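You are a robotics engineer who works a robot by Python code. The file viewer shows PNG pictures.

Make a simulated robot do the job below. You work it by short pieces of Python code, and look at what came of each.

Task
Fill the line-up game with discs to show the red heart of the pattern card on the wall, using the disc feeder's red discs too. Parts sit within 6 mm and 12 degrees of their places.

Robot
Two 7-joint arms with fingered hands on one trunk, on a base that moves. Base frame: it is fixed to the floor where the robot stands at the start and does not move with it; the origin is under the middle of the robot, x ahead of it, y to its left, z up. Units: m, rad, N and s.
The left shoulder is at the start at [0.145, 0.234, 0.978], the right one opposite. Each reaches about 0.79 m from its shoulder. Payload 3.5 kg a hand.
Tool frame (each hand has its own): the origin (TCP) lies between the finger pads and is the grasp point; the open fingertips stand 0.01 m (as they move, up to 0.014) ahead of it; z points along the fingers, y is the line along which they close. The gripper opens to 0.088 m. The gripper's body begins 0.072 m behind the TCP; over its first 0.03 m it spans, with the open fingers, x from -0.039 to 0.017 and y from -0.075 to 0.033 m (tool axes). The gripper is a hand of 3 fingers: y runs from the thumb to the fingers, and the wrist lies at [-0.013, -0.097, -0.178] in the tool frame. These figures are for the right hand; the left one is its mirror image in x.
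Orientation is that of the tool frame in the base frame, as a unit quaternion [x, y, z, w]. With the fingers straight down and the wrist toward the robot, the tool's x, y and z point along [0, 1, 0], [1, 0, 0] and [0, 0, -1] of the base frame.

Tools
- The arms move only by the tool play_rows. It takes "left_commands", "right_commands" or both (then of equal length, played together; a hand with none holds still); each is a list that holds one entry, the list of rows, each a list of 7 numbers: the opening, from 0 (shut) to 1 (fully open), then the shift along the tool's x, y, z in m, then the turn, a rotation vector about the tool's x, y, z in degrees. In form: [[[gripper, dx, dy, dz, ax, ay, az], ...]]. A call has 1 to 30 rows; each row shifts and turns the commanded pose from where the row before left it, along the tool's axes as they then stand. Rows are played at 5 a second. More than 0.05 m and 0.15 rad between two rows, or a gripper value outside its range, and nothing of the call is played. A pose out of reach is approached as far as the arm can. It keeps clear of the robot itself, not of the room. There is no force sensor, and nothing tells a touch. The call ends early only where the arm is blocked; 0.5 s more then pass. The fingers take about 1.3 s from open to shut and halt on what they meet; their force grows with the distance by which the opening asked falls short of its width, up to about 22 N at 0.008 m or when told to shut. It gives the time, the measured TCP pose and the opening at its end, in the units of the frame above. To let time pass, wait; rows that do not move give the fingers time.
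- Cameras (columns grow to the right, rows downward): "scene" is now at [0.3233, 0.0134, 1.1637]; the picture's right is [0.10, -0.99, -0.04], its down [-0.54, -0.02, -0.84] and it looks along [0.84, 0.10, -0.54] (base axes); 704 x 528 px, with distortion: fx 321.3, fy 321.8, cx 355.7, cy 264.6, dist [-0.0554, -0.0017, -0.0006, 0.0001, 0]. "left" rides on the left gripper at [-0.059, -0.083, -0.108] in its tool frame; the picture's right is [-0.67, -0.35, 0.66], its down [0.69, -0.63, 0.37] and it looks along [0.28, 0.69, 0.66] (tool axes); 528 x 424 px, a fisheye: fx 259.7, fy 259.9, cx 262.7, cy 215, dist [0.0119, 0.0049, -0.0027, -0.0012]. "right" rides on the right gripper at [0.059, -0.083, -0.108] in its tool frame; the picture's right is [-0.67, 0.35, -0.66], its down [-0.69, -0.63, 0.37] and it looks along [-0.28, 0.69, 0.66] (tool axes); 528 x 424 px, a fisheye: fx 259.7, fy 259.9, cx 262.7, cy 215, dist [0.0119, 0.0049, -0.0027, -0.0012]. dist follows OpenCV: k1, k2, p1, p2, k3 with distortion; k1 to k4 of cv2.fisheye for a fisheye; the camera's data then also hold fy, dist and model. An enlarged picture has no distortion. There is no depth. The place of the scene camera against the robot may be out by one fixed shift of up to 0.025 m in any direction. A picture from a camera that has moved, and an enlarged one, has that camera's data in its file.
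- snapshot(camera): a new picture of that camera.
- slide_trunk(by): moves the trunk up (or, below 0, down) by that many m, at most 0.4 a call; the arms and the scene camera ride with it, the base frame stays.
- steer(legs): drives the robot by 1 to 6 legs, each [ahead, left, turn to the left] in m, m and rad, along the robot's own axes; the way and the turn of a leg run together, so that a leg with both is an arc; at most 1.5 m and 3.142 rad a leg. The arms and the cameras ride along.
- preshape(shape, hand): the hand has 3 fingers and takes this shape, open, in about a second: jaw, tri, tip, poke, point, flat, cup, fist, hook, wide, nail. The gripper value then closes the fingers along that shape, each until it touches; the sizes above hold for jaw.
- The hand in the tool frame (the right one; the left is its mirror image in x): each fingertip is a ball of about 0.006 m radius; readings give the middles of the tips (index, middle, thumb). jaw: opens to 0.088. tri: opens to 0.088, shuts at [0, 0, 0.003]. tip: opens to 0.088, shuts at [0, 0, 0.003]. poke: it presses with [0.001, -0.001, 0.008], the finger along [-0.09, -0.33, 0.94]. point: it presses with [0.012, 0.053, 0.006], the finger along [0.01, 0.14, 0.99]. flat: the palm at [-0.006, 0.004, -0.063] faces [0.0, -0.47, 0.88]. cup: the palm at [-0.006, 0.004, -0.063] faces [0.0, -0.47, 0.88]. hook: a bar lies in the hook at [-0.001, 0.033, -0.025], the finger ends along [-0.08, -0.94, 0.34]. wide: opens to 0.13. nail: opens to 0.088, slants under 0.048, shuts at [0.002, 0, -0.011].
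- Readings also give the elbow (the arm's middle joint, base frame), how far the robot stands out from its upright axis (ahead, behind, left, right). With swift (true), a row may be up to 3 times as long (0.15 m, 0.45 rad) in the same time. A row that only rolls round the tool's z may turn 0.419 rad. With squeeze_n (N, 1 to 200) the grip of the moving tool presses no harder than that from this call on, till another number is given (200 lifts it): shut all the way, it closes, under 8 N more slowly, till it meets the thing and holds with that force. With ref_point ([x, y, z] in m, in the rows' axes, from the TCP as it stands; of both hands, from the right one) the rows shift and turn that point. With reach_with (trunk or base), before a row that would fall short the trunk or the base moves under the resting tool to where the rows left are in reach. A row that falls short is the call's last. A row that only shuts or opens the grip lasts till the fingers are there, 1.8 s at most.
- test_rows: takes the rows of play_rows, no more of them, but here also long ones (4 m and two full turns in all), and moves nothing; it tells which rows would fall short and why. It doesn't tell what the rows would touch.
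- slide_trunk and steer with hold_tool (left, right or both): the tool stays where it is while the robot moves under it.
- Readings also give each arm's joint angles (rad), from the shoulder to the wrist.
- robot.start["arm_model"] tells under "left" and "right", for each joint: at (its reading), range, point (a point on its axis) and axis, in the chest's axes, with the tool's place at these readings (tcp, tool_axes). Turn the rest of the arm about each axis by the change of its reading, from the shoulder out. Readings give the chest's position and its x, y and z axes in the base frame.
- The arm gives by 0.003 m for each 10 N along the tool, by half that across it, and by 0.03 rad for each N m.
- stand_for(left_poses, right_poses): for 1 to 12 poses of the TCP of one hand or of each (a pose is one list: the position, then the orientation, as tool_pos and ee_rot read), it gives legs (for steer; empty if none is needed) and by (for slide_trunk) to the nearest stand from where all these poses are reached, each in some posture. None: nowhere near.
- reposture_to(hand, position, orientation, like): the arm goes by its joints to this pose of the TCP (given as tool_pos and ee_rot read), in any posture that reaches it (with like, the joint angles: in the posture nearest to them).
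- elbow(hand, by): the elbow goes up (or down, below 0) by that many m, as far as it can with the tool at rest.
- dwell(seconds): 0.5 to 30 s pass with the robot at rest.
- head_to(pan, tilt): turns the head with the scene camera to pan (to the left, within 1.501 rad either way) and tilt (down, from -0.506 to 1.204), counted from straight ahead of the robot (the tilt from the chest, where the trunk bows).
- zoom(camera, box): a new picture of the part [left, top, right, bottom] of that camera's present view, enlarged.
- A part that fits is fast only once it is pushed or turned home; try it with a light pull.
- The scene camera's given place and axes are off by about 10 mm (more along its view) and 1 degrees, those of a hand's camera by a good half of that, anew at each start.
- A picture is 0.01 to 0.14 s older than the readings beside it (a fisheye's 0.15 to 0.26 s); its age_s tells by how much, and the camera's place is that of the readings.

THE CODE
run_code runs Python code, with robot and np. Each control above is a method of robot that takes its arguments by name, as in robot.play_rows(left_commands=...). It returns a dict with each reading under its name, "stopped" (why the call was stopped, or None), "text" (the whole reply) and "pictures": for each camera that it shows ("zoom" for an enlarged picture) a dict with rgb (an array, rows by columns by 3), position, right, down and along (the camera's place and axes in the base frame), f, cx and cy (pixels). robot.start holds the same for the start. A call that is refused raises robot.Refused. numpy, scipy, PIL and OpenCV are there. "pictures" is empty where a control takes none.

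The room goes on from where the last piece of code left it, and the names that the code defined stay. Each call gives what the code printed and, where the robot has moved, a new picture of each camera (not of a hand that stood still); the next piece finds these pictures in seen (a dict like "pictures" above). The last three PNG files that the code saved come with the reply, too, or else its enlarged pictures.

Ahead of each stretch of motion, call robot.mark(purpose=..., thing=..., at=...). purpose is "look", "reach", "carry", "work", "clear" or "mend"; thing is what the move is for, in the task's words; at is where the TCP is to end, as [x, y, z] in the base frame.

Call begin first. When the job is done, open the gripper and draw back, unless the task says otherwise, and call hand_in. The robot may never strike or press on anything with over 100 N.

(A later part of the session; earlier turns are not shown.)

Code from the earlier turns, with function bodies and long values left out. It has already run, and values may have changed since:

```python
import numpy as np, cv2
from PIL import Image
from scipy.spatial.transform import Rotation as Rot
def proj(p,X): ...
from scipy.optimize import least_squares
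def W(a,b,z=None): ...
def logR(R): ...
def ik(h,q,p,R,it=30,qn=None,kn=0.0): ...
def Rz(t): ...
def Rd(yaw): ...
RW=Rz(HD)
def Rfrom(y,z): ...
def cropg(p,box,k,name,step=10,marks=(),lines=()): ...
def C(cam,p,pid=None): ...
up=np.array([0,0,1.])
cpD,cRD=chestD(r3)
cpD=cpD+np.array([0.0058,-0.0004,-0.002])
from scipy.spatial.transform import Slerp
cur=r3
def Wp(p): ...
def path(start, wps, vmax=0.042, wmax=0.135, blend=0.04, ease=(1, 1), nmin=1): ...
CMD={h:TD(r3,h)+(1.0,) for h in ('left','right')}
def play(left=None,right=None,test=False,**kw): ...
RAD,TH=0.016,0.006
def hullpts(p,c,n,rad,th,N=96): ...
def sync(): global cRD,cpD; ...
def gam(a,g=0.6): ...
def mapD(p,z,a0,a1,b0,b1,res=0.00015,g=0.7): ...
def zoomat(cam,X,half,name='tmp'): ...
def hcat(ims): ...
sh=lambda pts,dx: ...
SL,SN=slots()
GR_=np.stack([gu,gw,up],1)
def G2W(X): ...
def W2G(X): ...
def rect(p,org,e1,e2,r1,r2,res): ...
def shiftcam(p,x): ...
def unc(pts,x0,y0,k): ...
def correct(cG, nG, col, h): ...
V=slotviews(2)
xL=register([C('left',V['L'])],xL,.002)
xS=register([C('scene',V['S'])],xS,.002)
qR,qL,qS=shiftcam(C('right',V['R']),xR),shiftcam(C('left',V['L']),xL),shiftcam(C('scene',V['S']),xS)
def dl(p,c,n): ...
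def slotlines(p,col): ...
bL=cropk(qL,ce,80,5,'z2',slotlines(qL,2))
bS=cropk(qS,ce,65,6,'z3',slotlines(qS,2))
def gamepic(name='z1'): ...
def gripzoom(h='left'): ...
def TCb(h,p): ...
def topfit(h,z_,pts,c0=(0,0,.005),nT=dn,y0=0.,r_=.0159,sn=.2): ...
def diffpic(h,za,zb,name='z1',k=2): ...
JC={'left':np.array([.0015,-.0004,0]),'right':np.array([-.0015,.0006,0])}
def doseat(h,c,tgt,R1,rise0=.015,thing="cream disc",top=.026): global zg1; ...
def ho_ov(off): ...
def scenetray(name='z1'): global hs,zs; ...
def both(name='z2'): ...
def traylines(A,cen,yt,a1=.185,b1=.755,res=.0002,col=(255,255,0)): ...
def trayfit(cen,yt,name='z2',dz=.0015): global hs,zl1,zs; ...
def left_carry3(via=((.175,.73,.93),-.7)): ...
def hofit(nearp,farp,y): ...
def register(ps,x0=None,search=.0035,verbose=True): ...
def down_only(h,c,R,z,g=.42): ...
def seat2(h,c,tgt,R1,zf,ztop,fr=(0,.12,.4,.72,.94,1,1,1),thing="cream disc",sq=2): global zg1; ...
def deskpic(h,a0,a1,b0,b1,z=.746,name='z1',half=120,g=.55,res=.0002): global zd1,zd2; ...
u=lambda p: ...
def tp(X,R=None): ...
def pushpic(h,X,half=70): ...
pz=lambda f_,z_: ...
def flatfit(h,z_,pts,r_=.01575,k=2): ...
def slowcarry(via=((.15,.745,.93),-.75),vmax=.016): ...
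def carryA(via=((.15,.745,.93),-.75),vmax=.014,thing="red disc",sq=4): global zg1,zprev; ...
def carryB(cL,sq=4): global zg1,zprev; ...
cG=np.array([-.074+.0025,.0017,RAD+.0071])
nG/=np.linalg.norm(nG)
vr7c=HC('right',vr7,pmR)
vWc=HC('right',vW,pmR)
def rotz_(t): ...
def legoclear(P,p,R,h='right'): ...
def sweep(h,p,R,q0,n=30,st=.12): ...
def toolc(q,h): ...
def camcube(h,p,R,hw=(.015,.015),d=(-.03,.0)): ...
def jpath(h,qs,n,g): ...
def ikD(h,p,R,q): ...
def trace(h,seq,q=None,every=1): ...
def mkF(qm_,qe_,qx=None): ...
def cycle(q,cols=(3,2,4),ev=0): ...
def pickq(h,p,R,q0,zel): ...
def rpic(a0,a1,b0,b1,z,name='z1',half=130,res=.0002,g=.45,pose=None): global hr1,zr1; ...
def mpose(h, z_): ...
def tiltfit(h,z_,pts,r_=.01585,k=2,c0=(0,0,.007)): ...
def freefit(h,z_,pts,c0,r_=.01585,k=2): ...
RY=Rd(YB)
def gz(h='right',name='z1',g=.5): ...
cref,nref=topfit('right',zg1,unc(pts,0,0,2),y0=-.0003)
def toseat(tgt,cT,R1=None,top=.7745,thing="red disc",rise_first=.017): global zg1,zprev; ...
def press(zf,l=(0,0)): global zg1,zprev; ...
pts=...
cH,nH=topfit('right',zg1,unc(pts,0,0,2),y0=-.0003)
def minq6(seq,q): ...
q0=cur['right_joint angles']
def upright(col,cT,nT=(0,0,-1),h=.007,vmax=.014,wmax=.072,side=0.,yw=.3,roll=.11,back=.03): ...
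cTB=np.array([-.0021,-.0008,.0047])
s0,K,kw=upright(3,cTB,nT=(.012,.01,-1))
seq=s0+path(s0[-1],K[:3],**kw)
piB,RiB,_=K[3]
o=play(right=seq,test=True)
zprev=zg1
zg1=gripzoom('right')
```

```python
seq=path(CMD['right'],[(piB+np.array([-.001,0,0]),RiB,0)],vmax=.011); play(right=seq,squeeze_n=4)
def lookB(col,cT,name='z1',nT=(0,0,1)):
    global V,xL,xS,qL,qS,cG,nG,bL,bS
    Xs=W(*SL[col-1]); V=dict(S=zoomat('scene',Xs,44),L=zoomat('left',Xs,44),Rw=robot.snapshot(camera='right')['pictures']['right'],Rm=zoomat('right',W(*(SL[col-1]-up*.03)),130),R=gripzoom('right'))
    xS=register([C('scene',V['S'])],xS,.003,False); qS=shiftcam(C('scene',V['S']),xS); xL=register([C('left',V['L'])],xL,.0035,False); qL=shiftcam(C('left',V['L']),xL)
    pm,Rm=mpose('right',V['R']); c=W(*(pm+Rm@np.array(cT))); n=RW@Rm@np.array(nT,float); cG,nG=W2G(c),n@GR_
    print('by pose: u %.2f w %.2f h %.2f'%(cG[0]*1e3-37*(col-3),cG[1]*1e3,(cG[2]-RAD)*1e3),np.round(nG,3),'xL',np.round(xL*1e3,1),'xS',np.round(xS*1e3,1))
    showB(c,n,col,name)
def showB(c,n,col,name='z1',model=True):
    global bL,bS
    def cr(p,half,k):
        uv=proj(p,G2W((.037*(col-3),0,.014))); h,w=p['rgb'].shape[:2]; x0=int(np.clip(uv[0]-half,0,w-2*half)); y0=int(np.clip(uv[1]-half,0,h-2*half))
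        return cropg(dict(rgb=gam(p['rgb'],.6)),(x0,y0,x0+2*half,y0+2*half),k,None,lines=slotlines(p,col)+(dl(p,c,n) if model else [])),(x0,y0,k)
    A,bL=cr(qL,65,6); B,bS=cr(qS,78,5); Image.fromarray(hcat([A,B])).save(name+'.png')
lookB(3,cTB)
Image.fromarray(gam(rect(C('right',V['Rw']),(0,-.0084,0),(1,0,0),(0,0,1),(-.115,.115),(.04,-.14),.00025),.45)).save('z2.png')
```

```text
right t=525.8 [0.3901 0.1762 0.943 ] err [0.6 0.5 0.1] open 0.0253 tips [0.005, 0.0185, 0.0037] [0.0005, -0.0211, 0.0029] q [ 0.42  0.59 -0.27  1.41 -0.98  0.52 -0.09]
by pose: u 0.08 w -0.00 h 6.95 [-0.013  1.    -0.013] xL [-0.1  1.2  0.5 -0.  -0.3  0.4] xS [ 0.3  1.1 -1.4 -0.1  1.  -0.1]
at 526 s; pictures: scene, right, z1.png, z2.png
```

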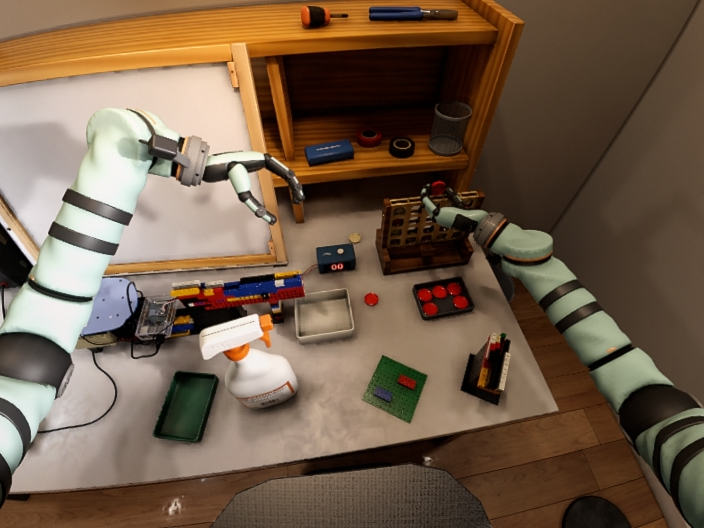

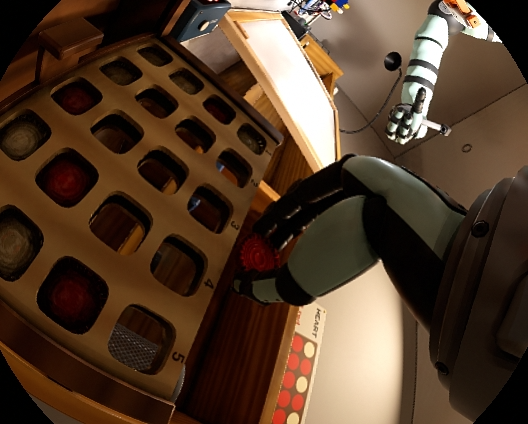

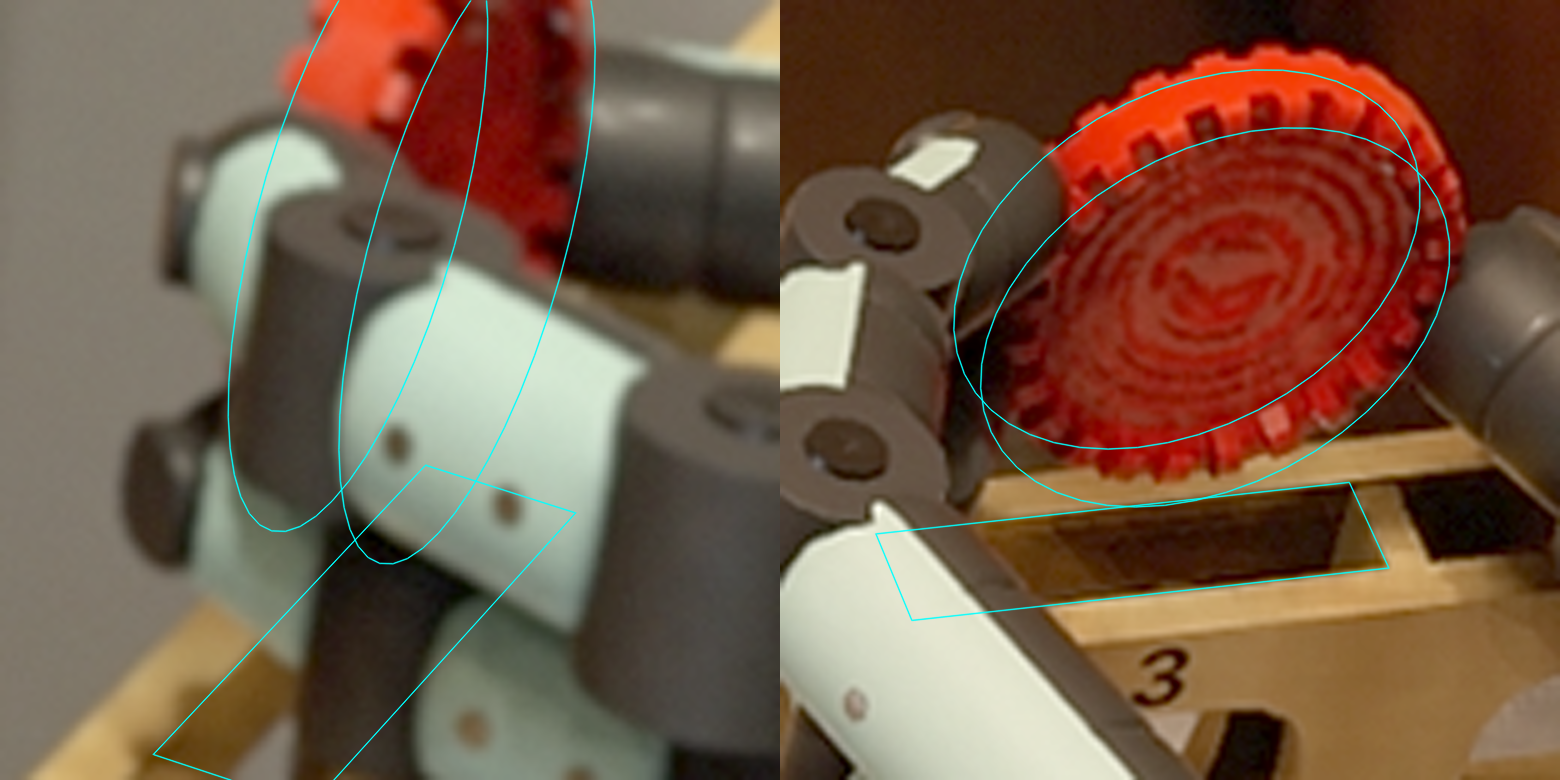

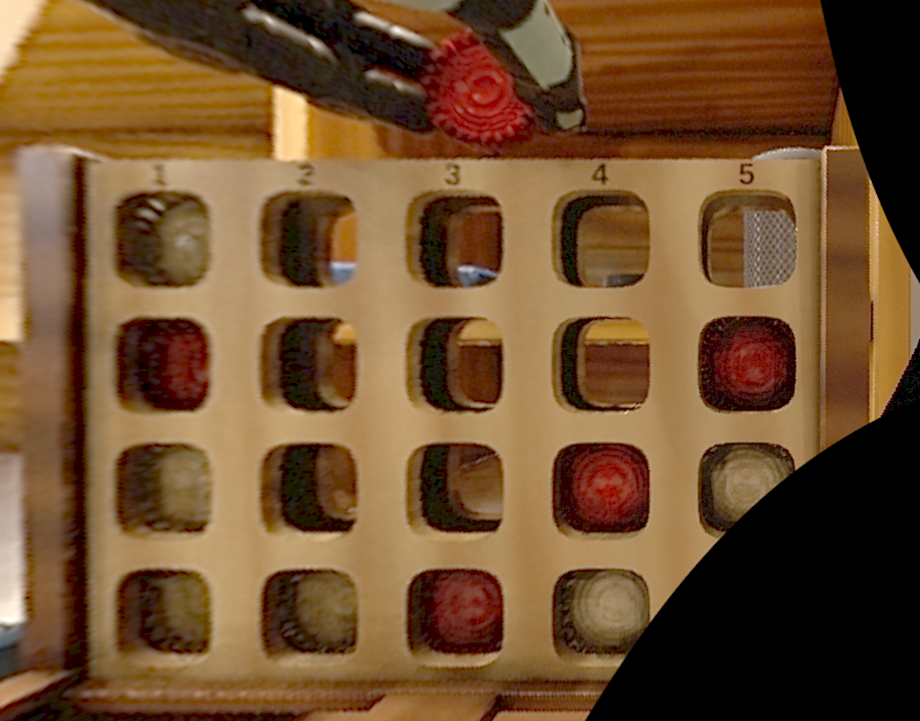

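```python
def showB(c,n,col,name='z1',model=True,hc=None):
    global bL,bS
    hc=W2G(c)[2]-.002 if hc is None else hc
    def cr(p,half,k,hh):
        uv=proj(p,G2W((.037*(col-3),0,hh))); h,w=p['rgb'].shape[:2]; x0=int(np.clip(uv[0]-half,0,w-2*half)); y0=int(np.clip(uv[1]-half,0,h-2*half))
        return cropg(dict(rgb=gam(p['rgb'],.6)),(x0,y0,x0+2*half,y0+2*half),k,None,lines=slotlines(p,col)+(dl(p,c,n) if model else [])),(x0,y0,k)
    A,bL=cr(qL,78,5,hc); B,bS=cr(qS,78,5,hc-.004); Image.fromarray(hcat([A,B])).save(name+'.png')
showB(G2W(cG),GR_@nG,3,model=False)
```

```text
at 526 s; pictures: z1.png
```

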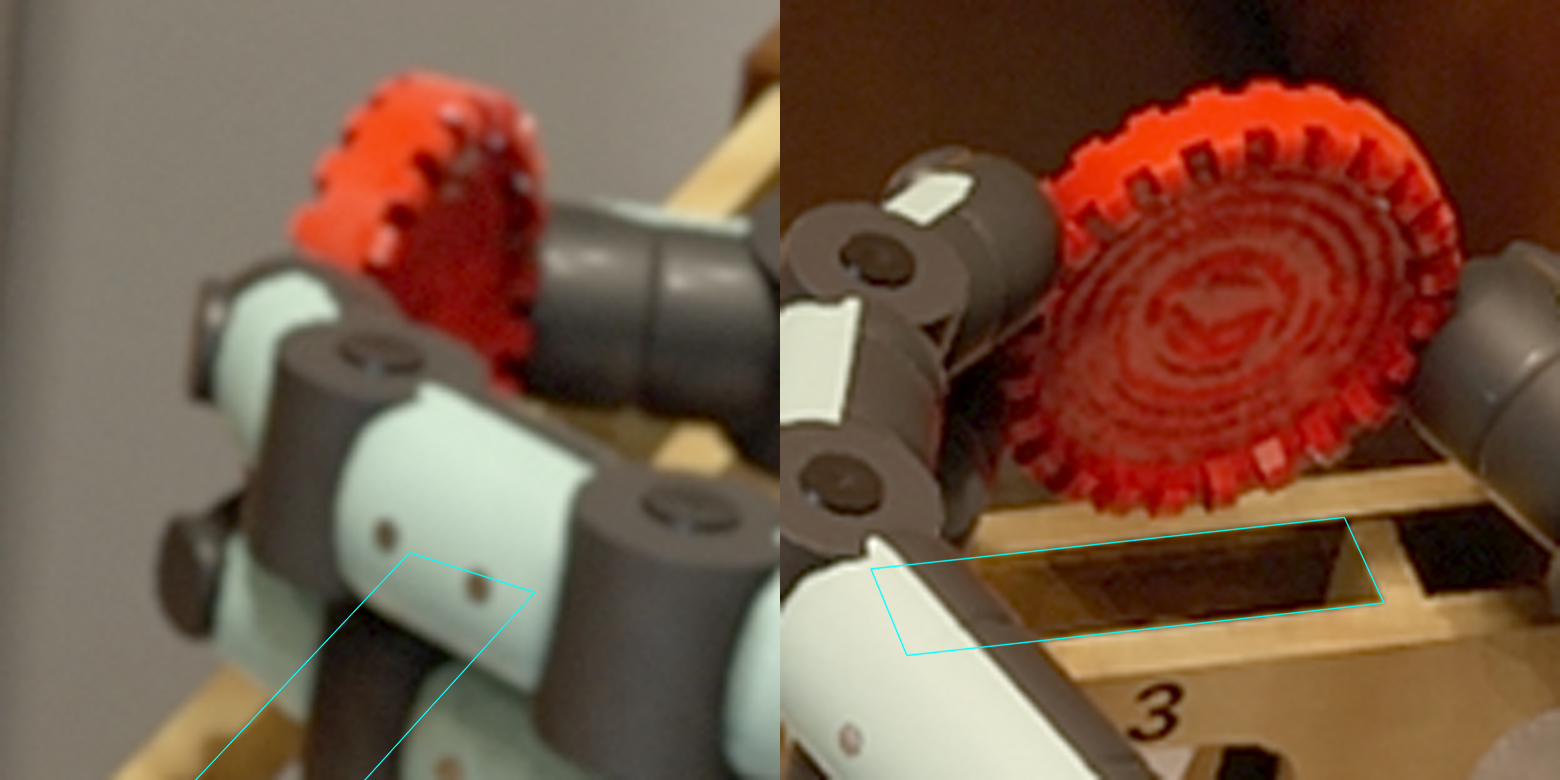

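```python
def fitB(Lp,Sp,col,sn=.02):
    global cG,nG
    n0=GR_@nG; c0=G2W(cG); u,v=GR_[:,0],GR_[:,2]; A=np.linspace(0,2*np.pi,360,endpoint=False); DD=np.stack([np.cos(A),np.sin(A)],1)
    views=[(qL,unc(Lp,*bL)),(qS,unc(sh(Sp,780),*bS))]
    def un(x): n=n0+x[3]*u+x[4]*v; return x[:3],n/np.linalg.norm(n)
    def f(x):
        c,n=un(x); return np.concatenate([(np.array(pts)@DD.T-(hullpts(p,c,n,RAD,TH,200)@DD.T).max(0)).max(1)-x[5+i] for i,(p,pts) in enumerate(views)]+[x[3:5]/sn,x[5:7]/1.])
    so=least_squares(f,list(c0)+[0,0,0,0],x_scale=[1e-3]*3+[.05]*2+[1,1],loss='soft_l1'); c,n=un(so.x); cG,nG=W2G(c),n@GR_
    print('LS: u %.2f w %.2f n'%(cG[0]*1e3-37*(col-3),cG[1]*1e3),np.round(nG,3),'foot w %.2f h %.2f'%((cG[1]+RAD*nG[2])*1e3,(cG[2]-RAD)*1e3),'pad',np.round(so.x[5:],2),'rms %.2f'%np.sqrt((so.fun**2).mean())); showB(c,n,col)
Lp=[(290,225),(313,180),(318,158),(343,120),(375,88),(412,70),(470,77),(510,92),(535,120),(547,165),(548,215),(541,280),(530,345)]
Sp=[(1045,183),(1075,155),(1130,118),(1190,93),(1250,79),(1310,83),(1365,100),(1410,133),(1442,185),(1457,235),(1460,275),(1440,330),(1415,378),(1385,420),(1330,465),(1275,488),(1225,508),(1175,515),(1125,512),(1080,503),(1040,480),(1012,450),(1000,410)]
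fitB(Lp,Sp,3)
zq=zoomat('scene',G2W((0,-.0084,-.06)),50); qq=shiftcam(C('scene',zq),xS)
Image.fromarray(hcat([gam(rect(q_,(0,-.0084,0),(1,0,0),(0,0,1),(-.1,.1),(.01,-.135),.00025),.45) for q_ in (qq,C('right',V['Rm']))])).save('z2.png')
```

```text
LS: u 1.55 w 0.95 n [ 0.01   1.    -0.025] foot w 0.55 h 8.02 pad [-1.06 -0.65] rms 0.68
at 526 s; pictures: z1.png, z2.png
```

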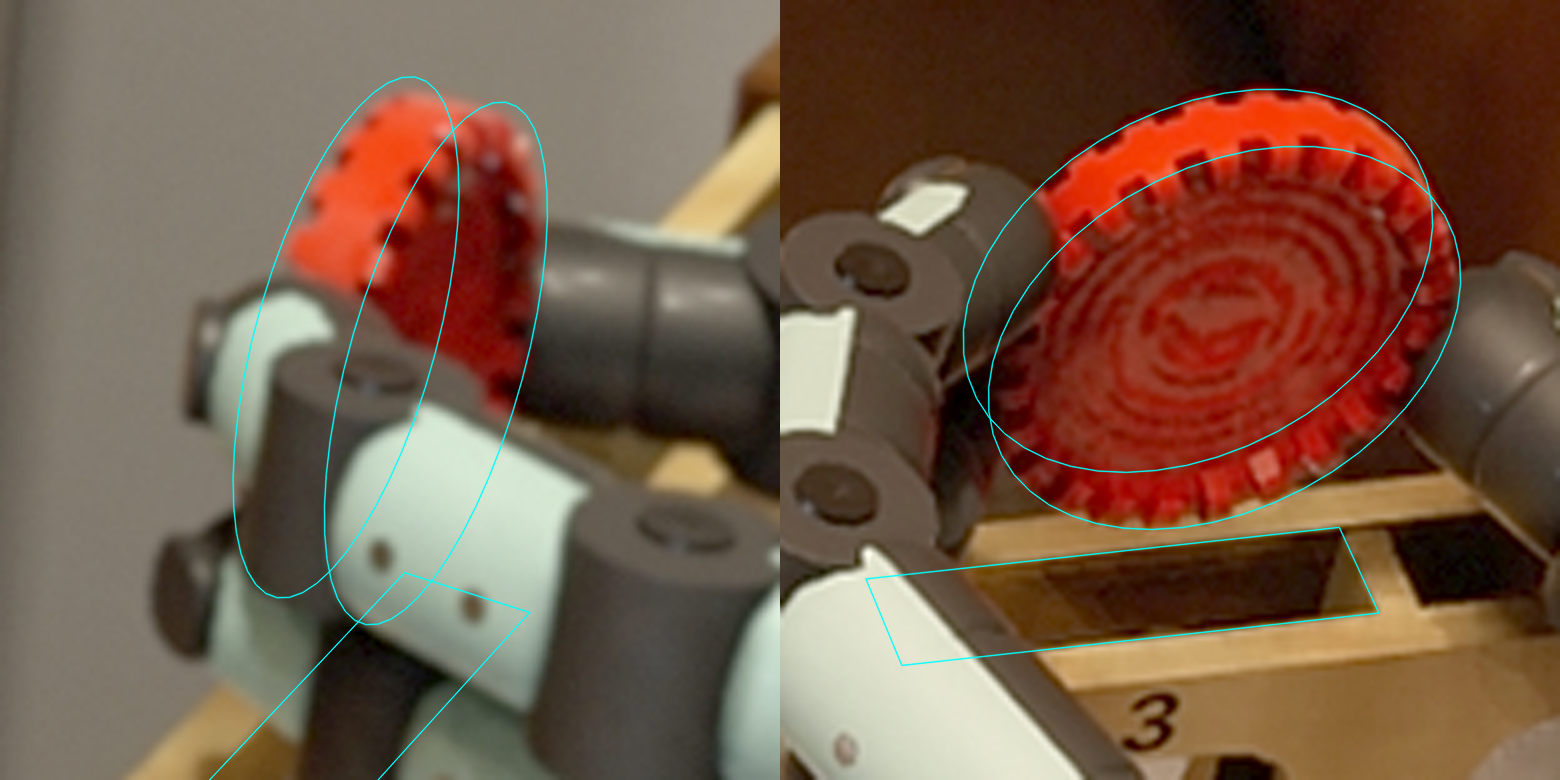

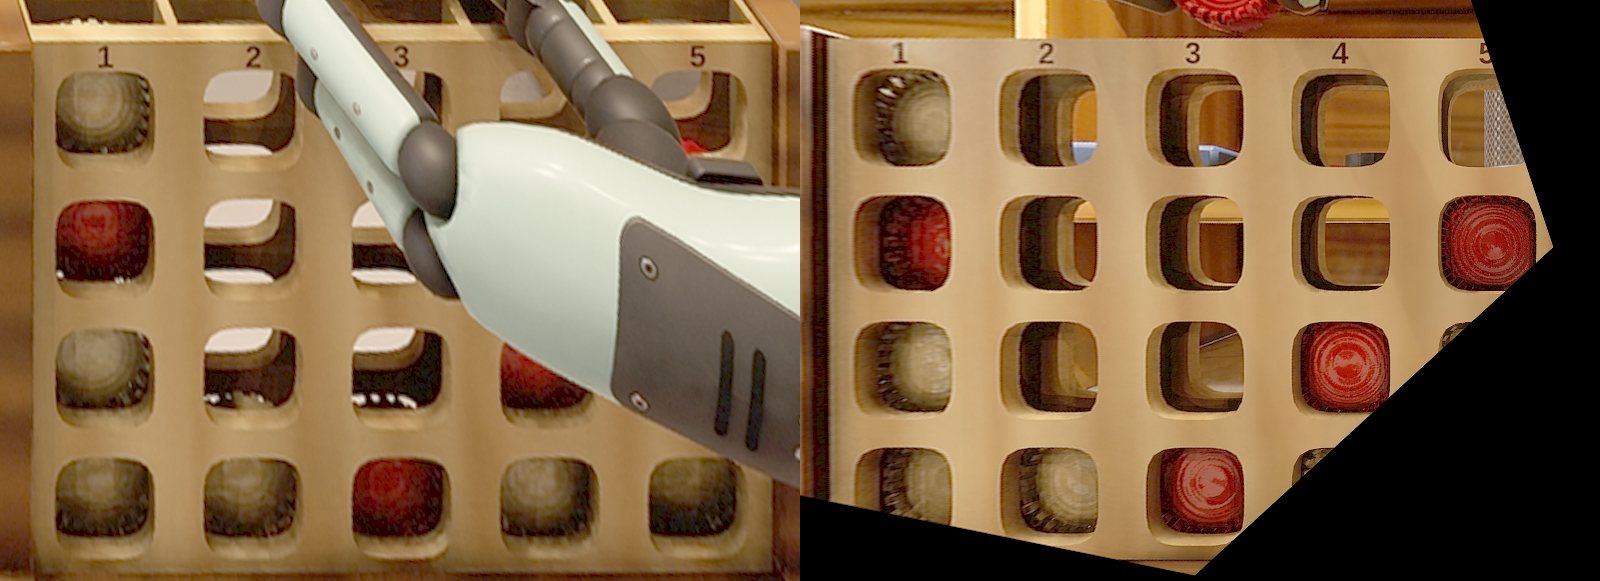

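```python
def dipB(col,h,cG_=None,nG_=None,sq=4):
    global zg1,zprev,dB
    cG_=cG if cG_ is None else np.array(cG_); nG_=nG if nG_ is None else np.array(nG_)/np.linalg.norm(nG_)
    p,R,g=CMD['right']; tp_,tR=correct(cG_,nG_,col,h); dz=tp_[2]-p[2]; print('corr',np.round((tp_-p)*1e3,2),np.round(logR(tR@R.T),3))
    fr=(.9,.6,.25,0) if dz<-.005 else (.6,0)
    zprev=V['R']; play(right=[(tp_-[0,0,dz*f],tR,0) for f in fr],squeeze_n=sq)
    lookB(col,cTB); diffpic('right',zprev,V['R'],'z2',k=1.5)
cTB=np.array([-.0030,-.0020,.0055])
dipB(3,-.002,nG_=(0,1,-.018))
```

```text
corr [ -0.89   1.55 -10.13] [-0.    -0.018 -0.   ]
right t=526.9 [0.3892 0.177  0.9338] err [ 0.6 -0.4  1.1] open 0.0253 tips [0.005, 0.0185, 0.0037] [0.0005, -0.0211, 0.0029] q [ 0.41  0.55 -0.25  1.38 -0.98  0.56 -0.18]
by pose: u 0.21 w 0.13 h -1.86 [-0.011  1.     0.005] xL [ 0.1  1.   0.4 -0.  -0.3  0.5] xS [ 0.3  0.8 -1.1 -0.   1.4  0.3]
at 527 s; pictures: scene, right, z1.png, z2.png
```

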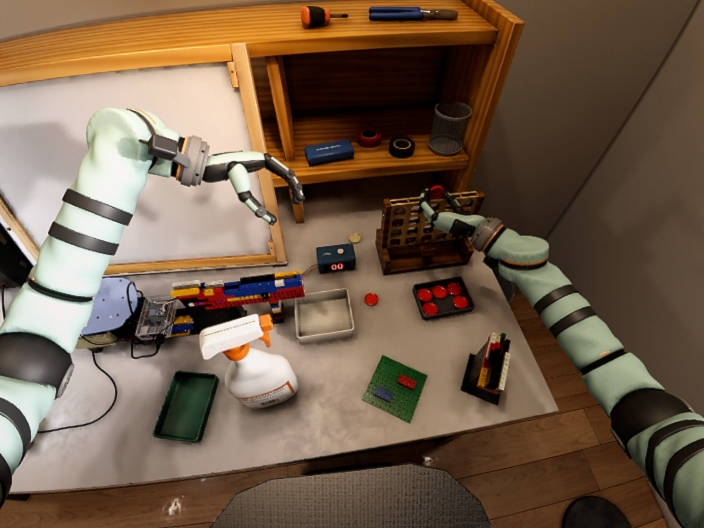

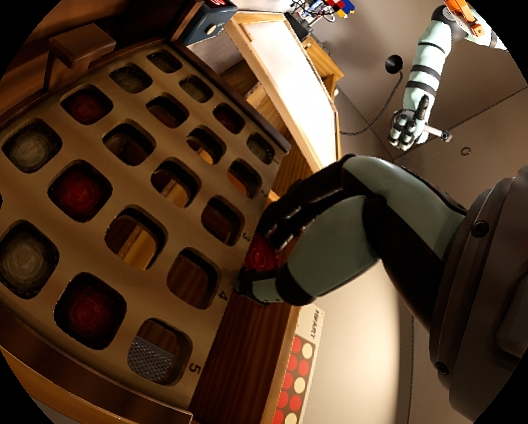

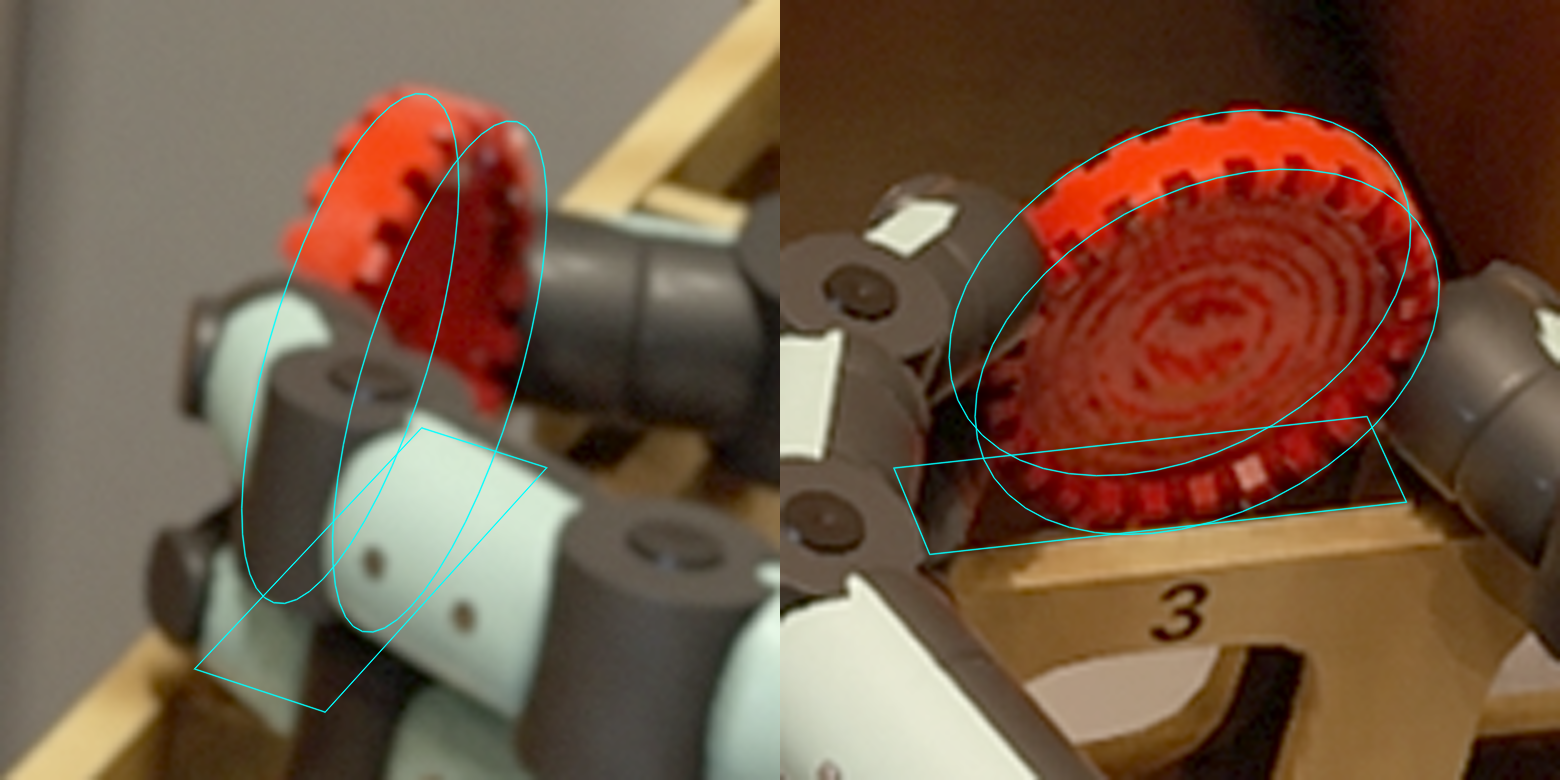

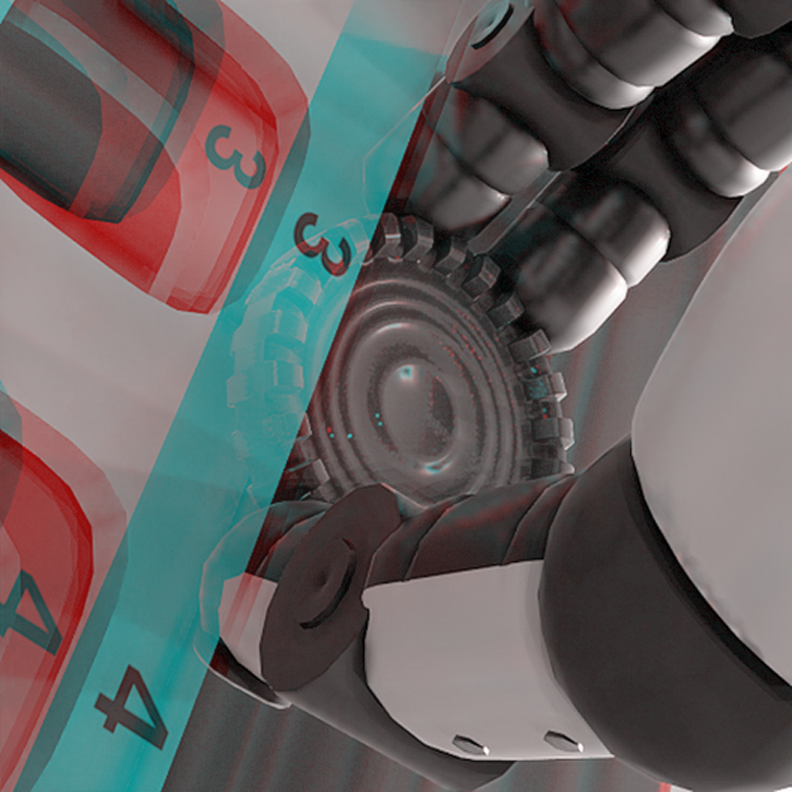

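```python
Lp=[(281,245),(305,195),(310,178),(335,137),(366,102),(403,85),(460,92),(500,107),(526,135),(535,180),(534,232),(527,298),(516,362),(503,408)]
Sp=[(1025,213),(1055,183),(1110,146),(1172,119),(1233,105),(1292,108),(1345,125),(1390,158),(1420,208),(1436,260),(1438,300),(1420,353),(1395,400),(1365,442),(1310,485),(1256,510),(1205,525),(1060,520),(1020,500),(992,470),(980,432)]
fitB(Lp,Sp,3)
```

```text
LS: u 1.00 w 1.20 n [-0.032  0.999 -0.014] foot w 0.97 h -2.65 pad [1.58 0.02] rms 0.66
at 527 s; pictures: z1.png
```

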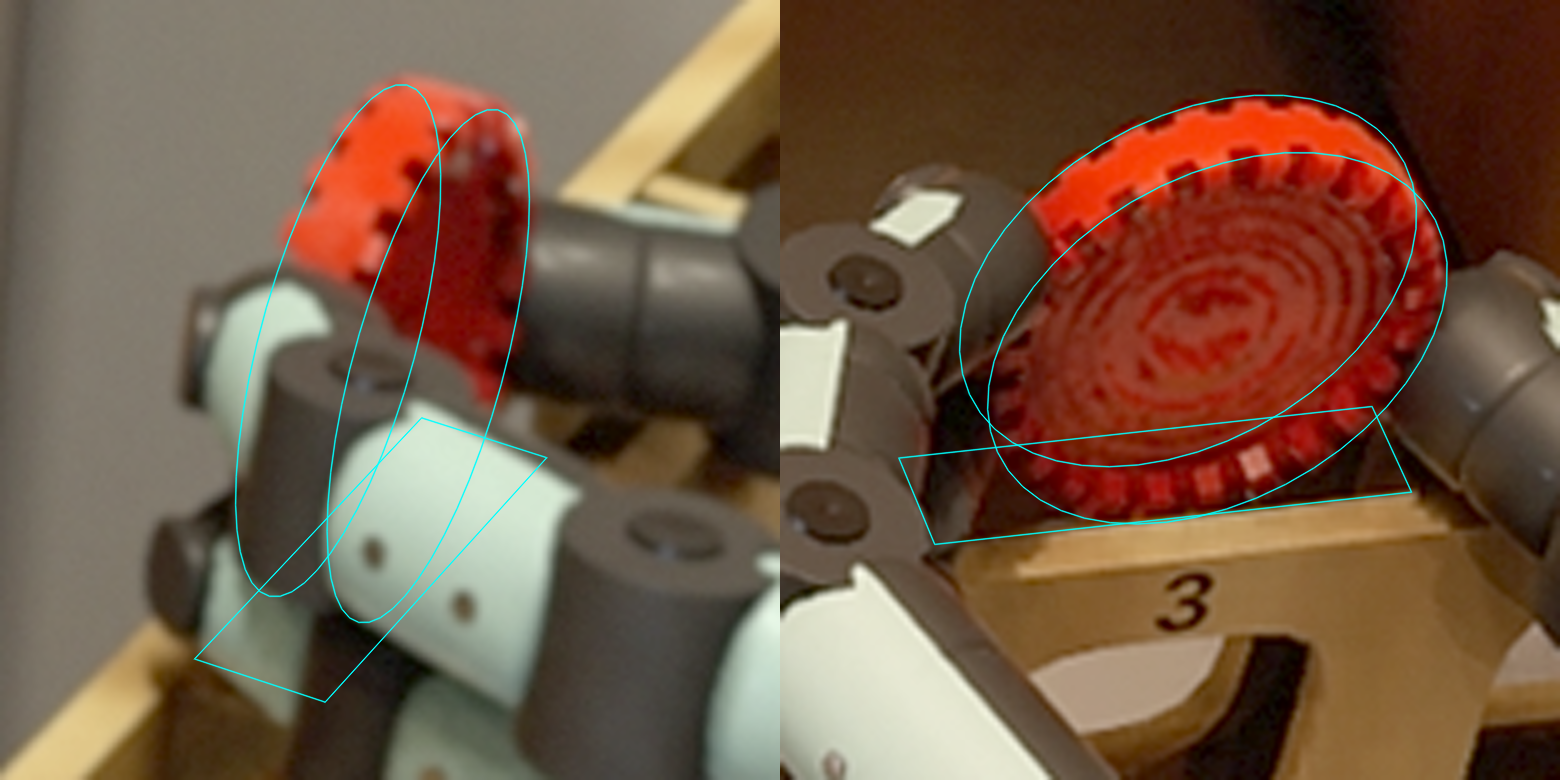

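```python
p,R,_=CMD['right']; l=np.array([-.0009,.0006,0]); zprev=V['R']
play(right=[(p+l+up*-.0007,R,0),(p+l+up*-.0022,R,0)],squeeze_n=4)
lookB(3,cTB); diffpic('right',zprev,V['R'],'z2',k=1.5)
```

```text
right t=527.6 [0.3875 0.1776 0.9323] err [-0.1 -0.3  1.8] open 0.0253 tips [0.005, 0.0185, 0.0037] [-0.0009, -0.0206, 0.0015] q [ 0.4   0.55 -0.25  1.38 -0.98  0.56 -0.18]
by pose: u 0.08 w -2.07 h -3.31 [-0.012  1.     0.004] xL [-3.2 -0.5  3.1 -0.  -2.8 -0.6] xS [ 0.5  1.2 -1.5 -0.1  1.  -0.3]
at 530 s; pictures: scene, z1.png, z2.png
```

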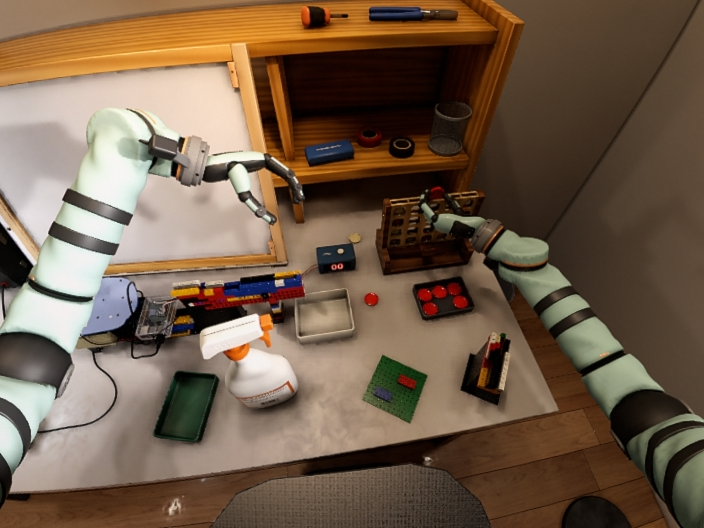

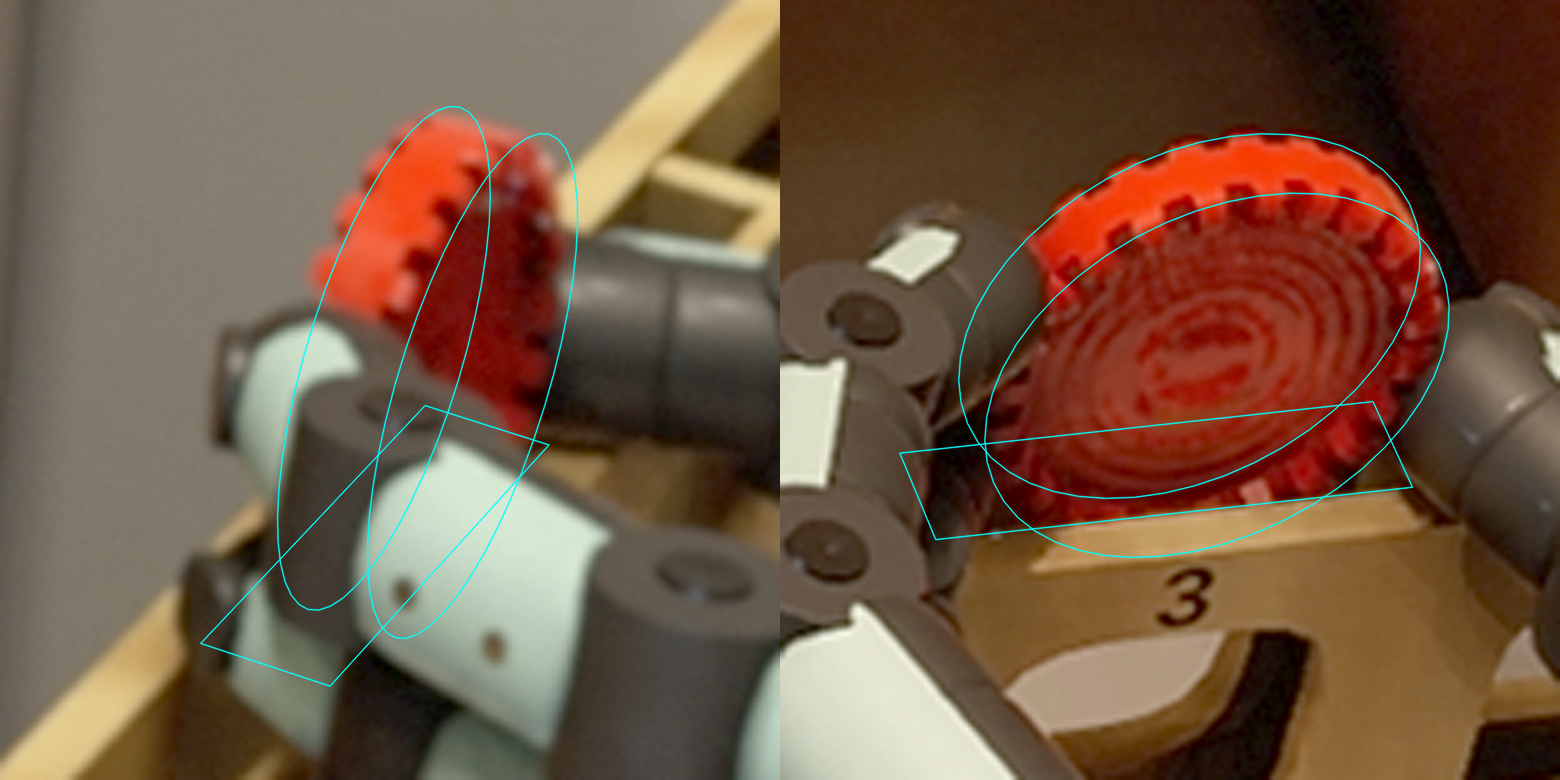

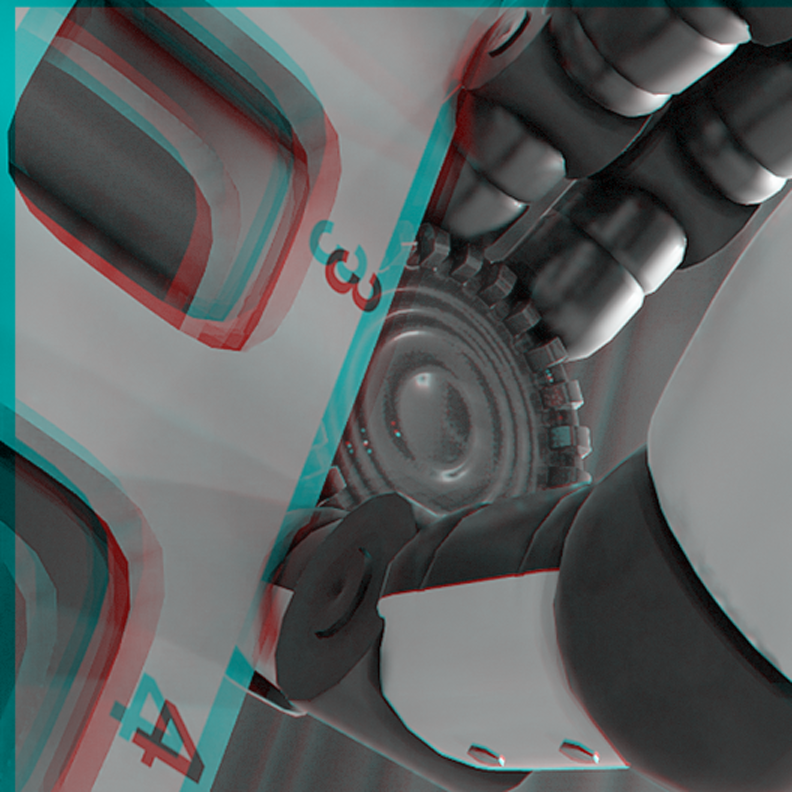

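```python
xL=np.array([0,.0011,.0005,0,-.0003,.0004])
p,R,_=CMD['right']; robot.mark(purpose="clear", thing="red disc in column 3", at=Wp(p+np.array([-.03,0,.005])))
play(right=[(p,R,.46),(p+np.array([-.002,0,.002]),R,.46)])
Image.fromarray(gam(zoomat('scene',W(*SL[2]),44)['rgb'],.6)).save('z1.png')
```

```text
right t=531.8 [0.3851 0.1765 0.9328] err [-0.5 -1.4  0.3] open 0.0388 tips [0.0049, 0.0262, 0.0031] [0.0001, -0.0264, 0.0035] q [ 0.4   0.55 -0.25  1.4  -0.98  0.55 -0.17]
at 533 s; pictures: scene, right, z1.png
```

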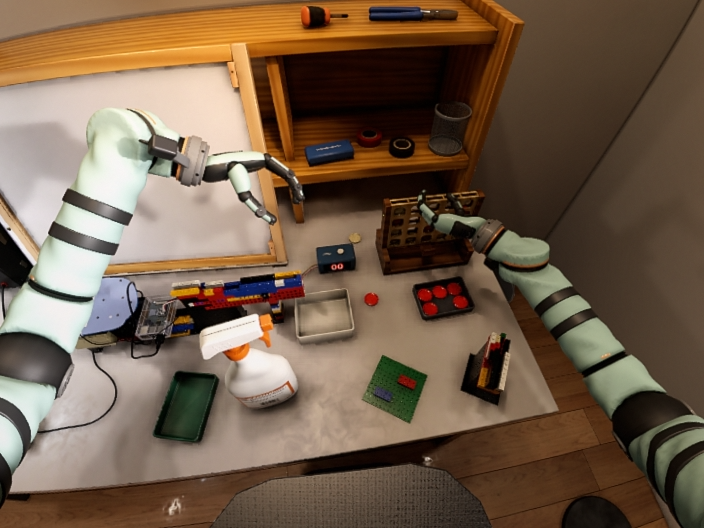

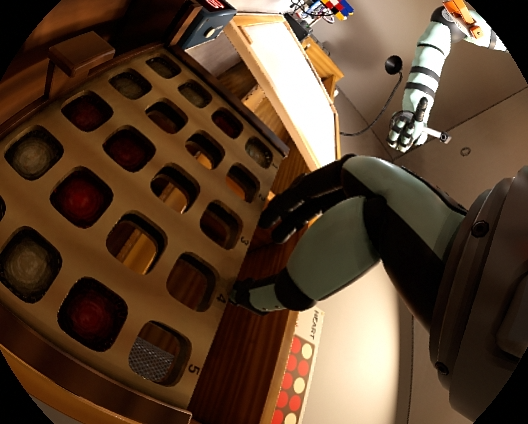

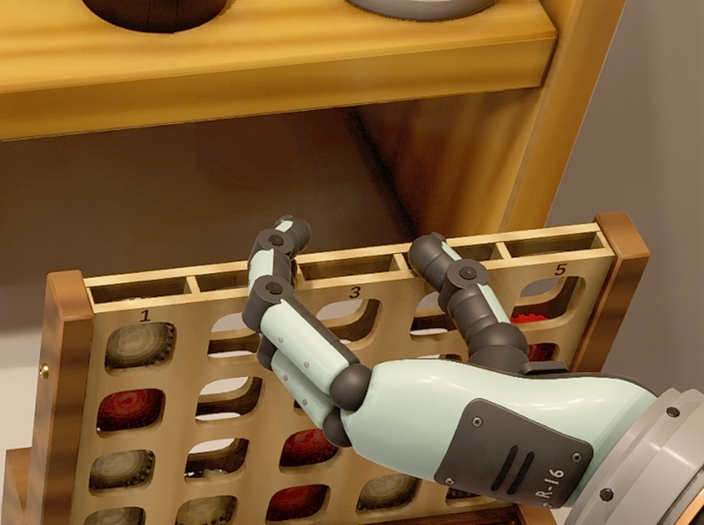

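```python
sc=C('scene',zoomat('scene',W(.26,.38,.76),56)); 
Image.fromarray(hcat([mapD(sc,z_,.18,.33,.29,.42,res=.00025,g=.6) for z_ in (.7455,.775,.79)])).save('z1.png')
Image.fromarray(hcat([mapD(vr7c,.7455,.24,.33,.28,.37,res=.00025,g=.6)]+[mapD(vWc,z_,.18,.33,.29,.42,res=.00025,g=.6) for z_ in (.775,.79)])).save('z2.png')
def downB(pt,Rp_,g,yw=.3,vmax=.034,wmax=.135,g0=None):
    # empty right hand from the slot down to a hover pose
    p,R,g_=CMD['right']; p1=p+np.array([-.028,0,.004]); p2=np.array(pt)+up*.035
    Rm=Rz(yw)@Slerp([0,1],Rot.from_matrix([R,Rp_]))(.5).as_matrix(); pm=(p1+p2)/2+np.array([-.012,0,.012])
    seq=path(CMD['right'],[(p1,R,g),(pm,Rm,g),(p2,Rp_,g),(pt,Rp_,g)],vmax=vmax,wmax=wmax,blend=.025); seq=[(p,R,g) for p,R,_ in seq]
    sync(); print('min q6 %.2f'%minq6(seq,cur['right_joint angles']),end=' '); trace('right',seq,None,0); return seq
for yaw in (1.63,1.45):
    for yw in (.2,.35): downB(np.array([.282,.3185,.7585]),Rd(yaw),.42,yw)
```

```text
min q6 0.23 right 16 rows lego 0.041 margin 0.83 dq 0.23 err 0.0001 [ 1.23  0.55 -1.67  0.98 -0.98  0.88  1.38] elbow [0.09 0.1  1.1 ]
min q6 0.38 right 17 rows lego 0.041 margin 0.88 dq 0.19 err 0.0001 [ 1.15  0.55 -1.5   0.98 -1.21  0.96  1.44] elbow [0.09 0.1  1.08]
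min q6 0.12 right 16 rows lego 0.041 margin 0.67 dq 0.25 err 0.0002 [ 1.32  0.59 -1.87  1.1  -0.7   0.61  1.53] elbow [0.1  0.1  1.12]
min q6 0.33 right 17 rows lego 0.041 margin 0.87 dq 0.20 err 0.0001 [ 1.18  0.61 -1.6   1.1  -1.12  0.73  1.7 ] elbow [0.09 0.08 1.09]
at 536 s; pictures: z1.png, z2.png
```

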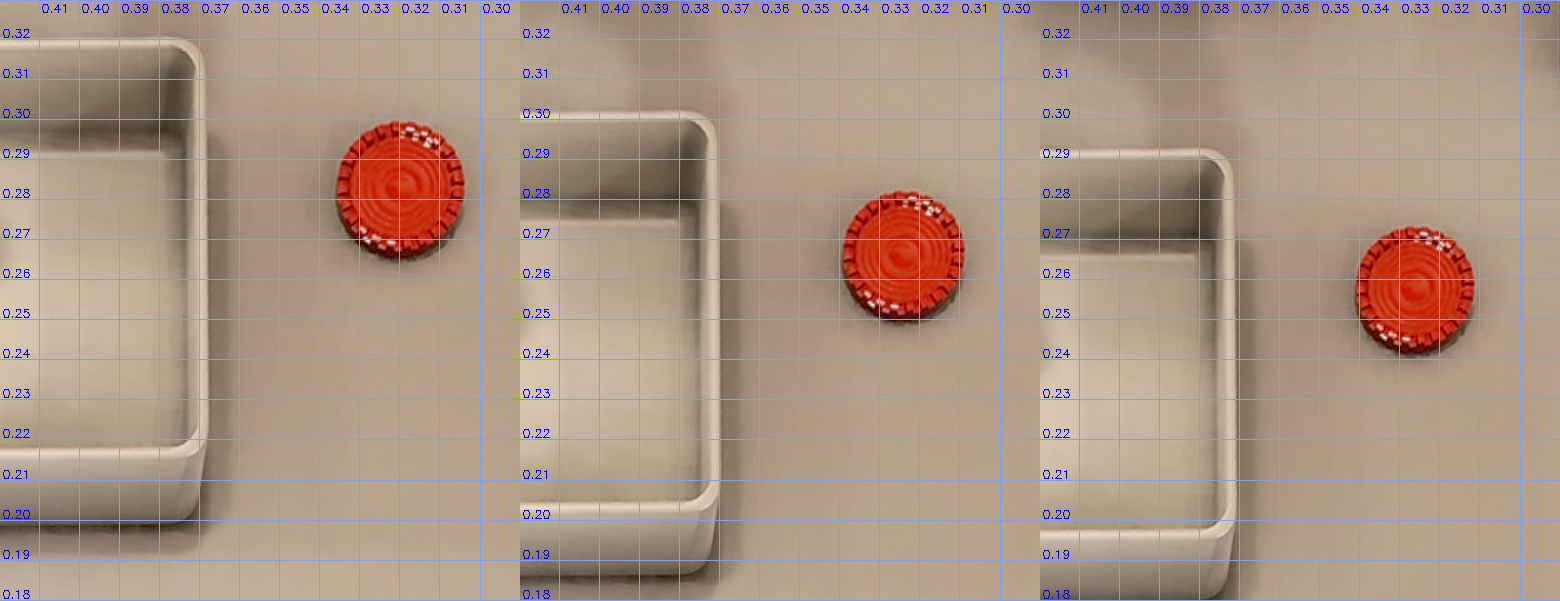

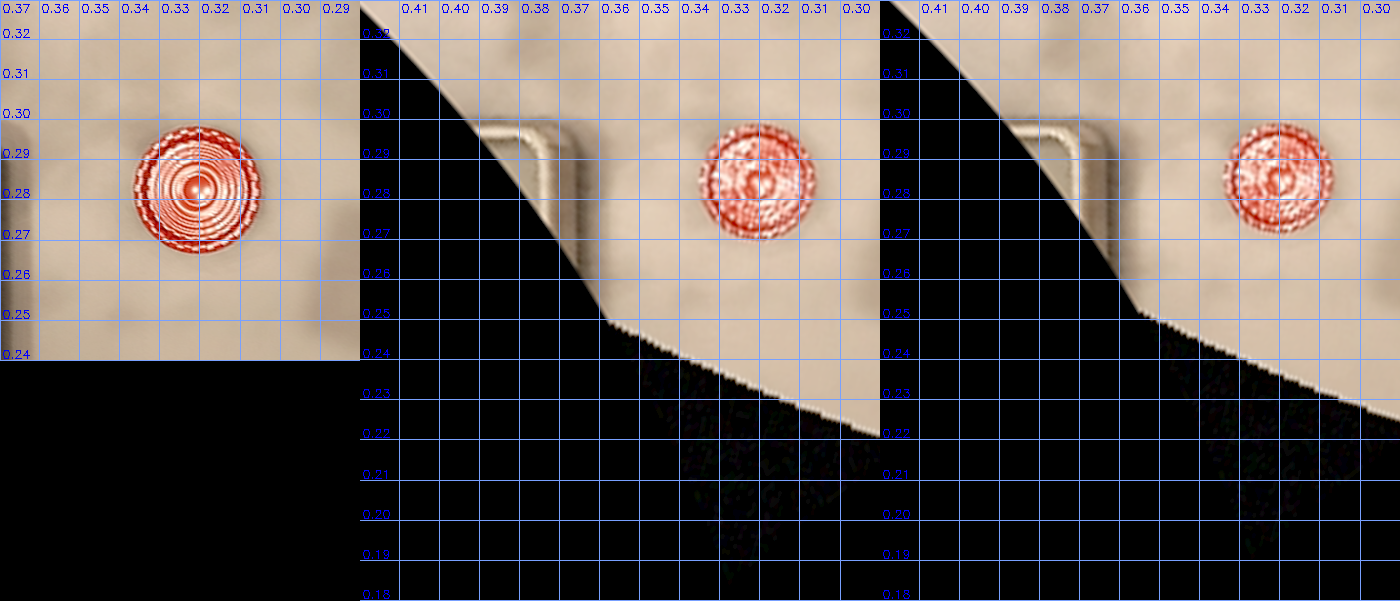

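```python
c7=np.array([.2826,.3200]); pt=np.array([*c7,.7590])-RY@JC['right']
robot.mark(purpose="reach", thing="red disc on the desk", at=Wp((pt[0],pt[1],.7485)))
seq=downB(pt,RY,.41,.38); play(right=seq); zg0=gz(); gamepic('z2')
```

```text
min q6 0.40 right 17 rows lego 0.041 margin 0.89 dq 0.18 err 0.0001 [ 1.14  0.56 -1.48  0.99 -1.24  0.96  1.45] elbow [0.08 0.1  1.08]
right t=539.6 [0.2812 0.3199 0.7581] err [ 0.1  0.6 -0.9] open 0.0359 tips [0.0048, 0.024, 0.0038] [0.0002, -0.0254, 0.0026] q [ 1.13  0.55 -1.44  0.96 -1.29  1.    1.44]
(array([ 1.9, -1. , -3.2]), array([-0.0023,  0.0034,  0.0013])) [[0.0048, 0.024, 0.0038], [-0.0106, 0.0235, 0.0037], [0.0002, -0.0254, 0.0026]]
at 540 s; pictures: scene, right, z1.png, z2.png
```

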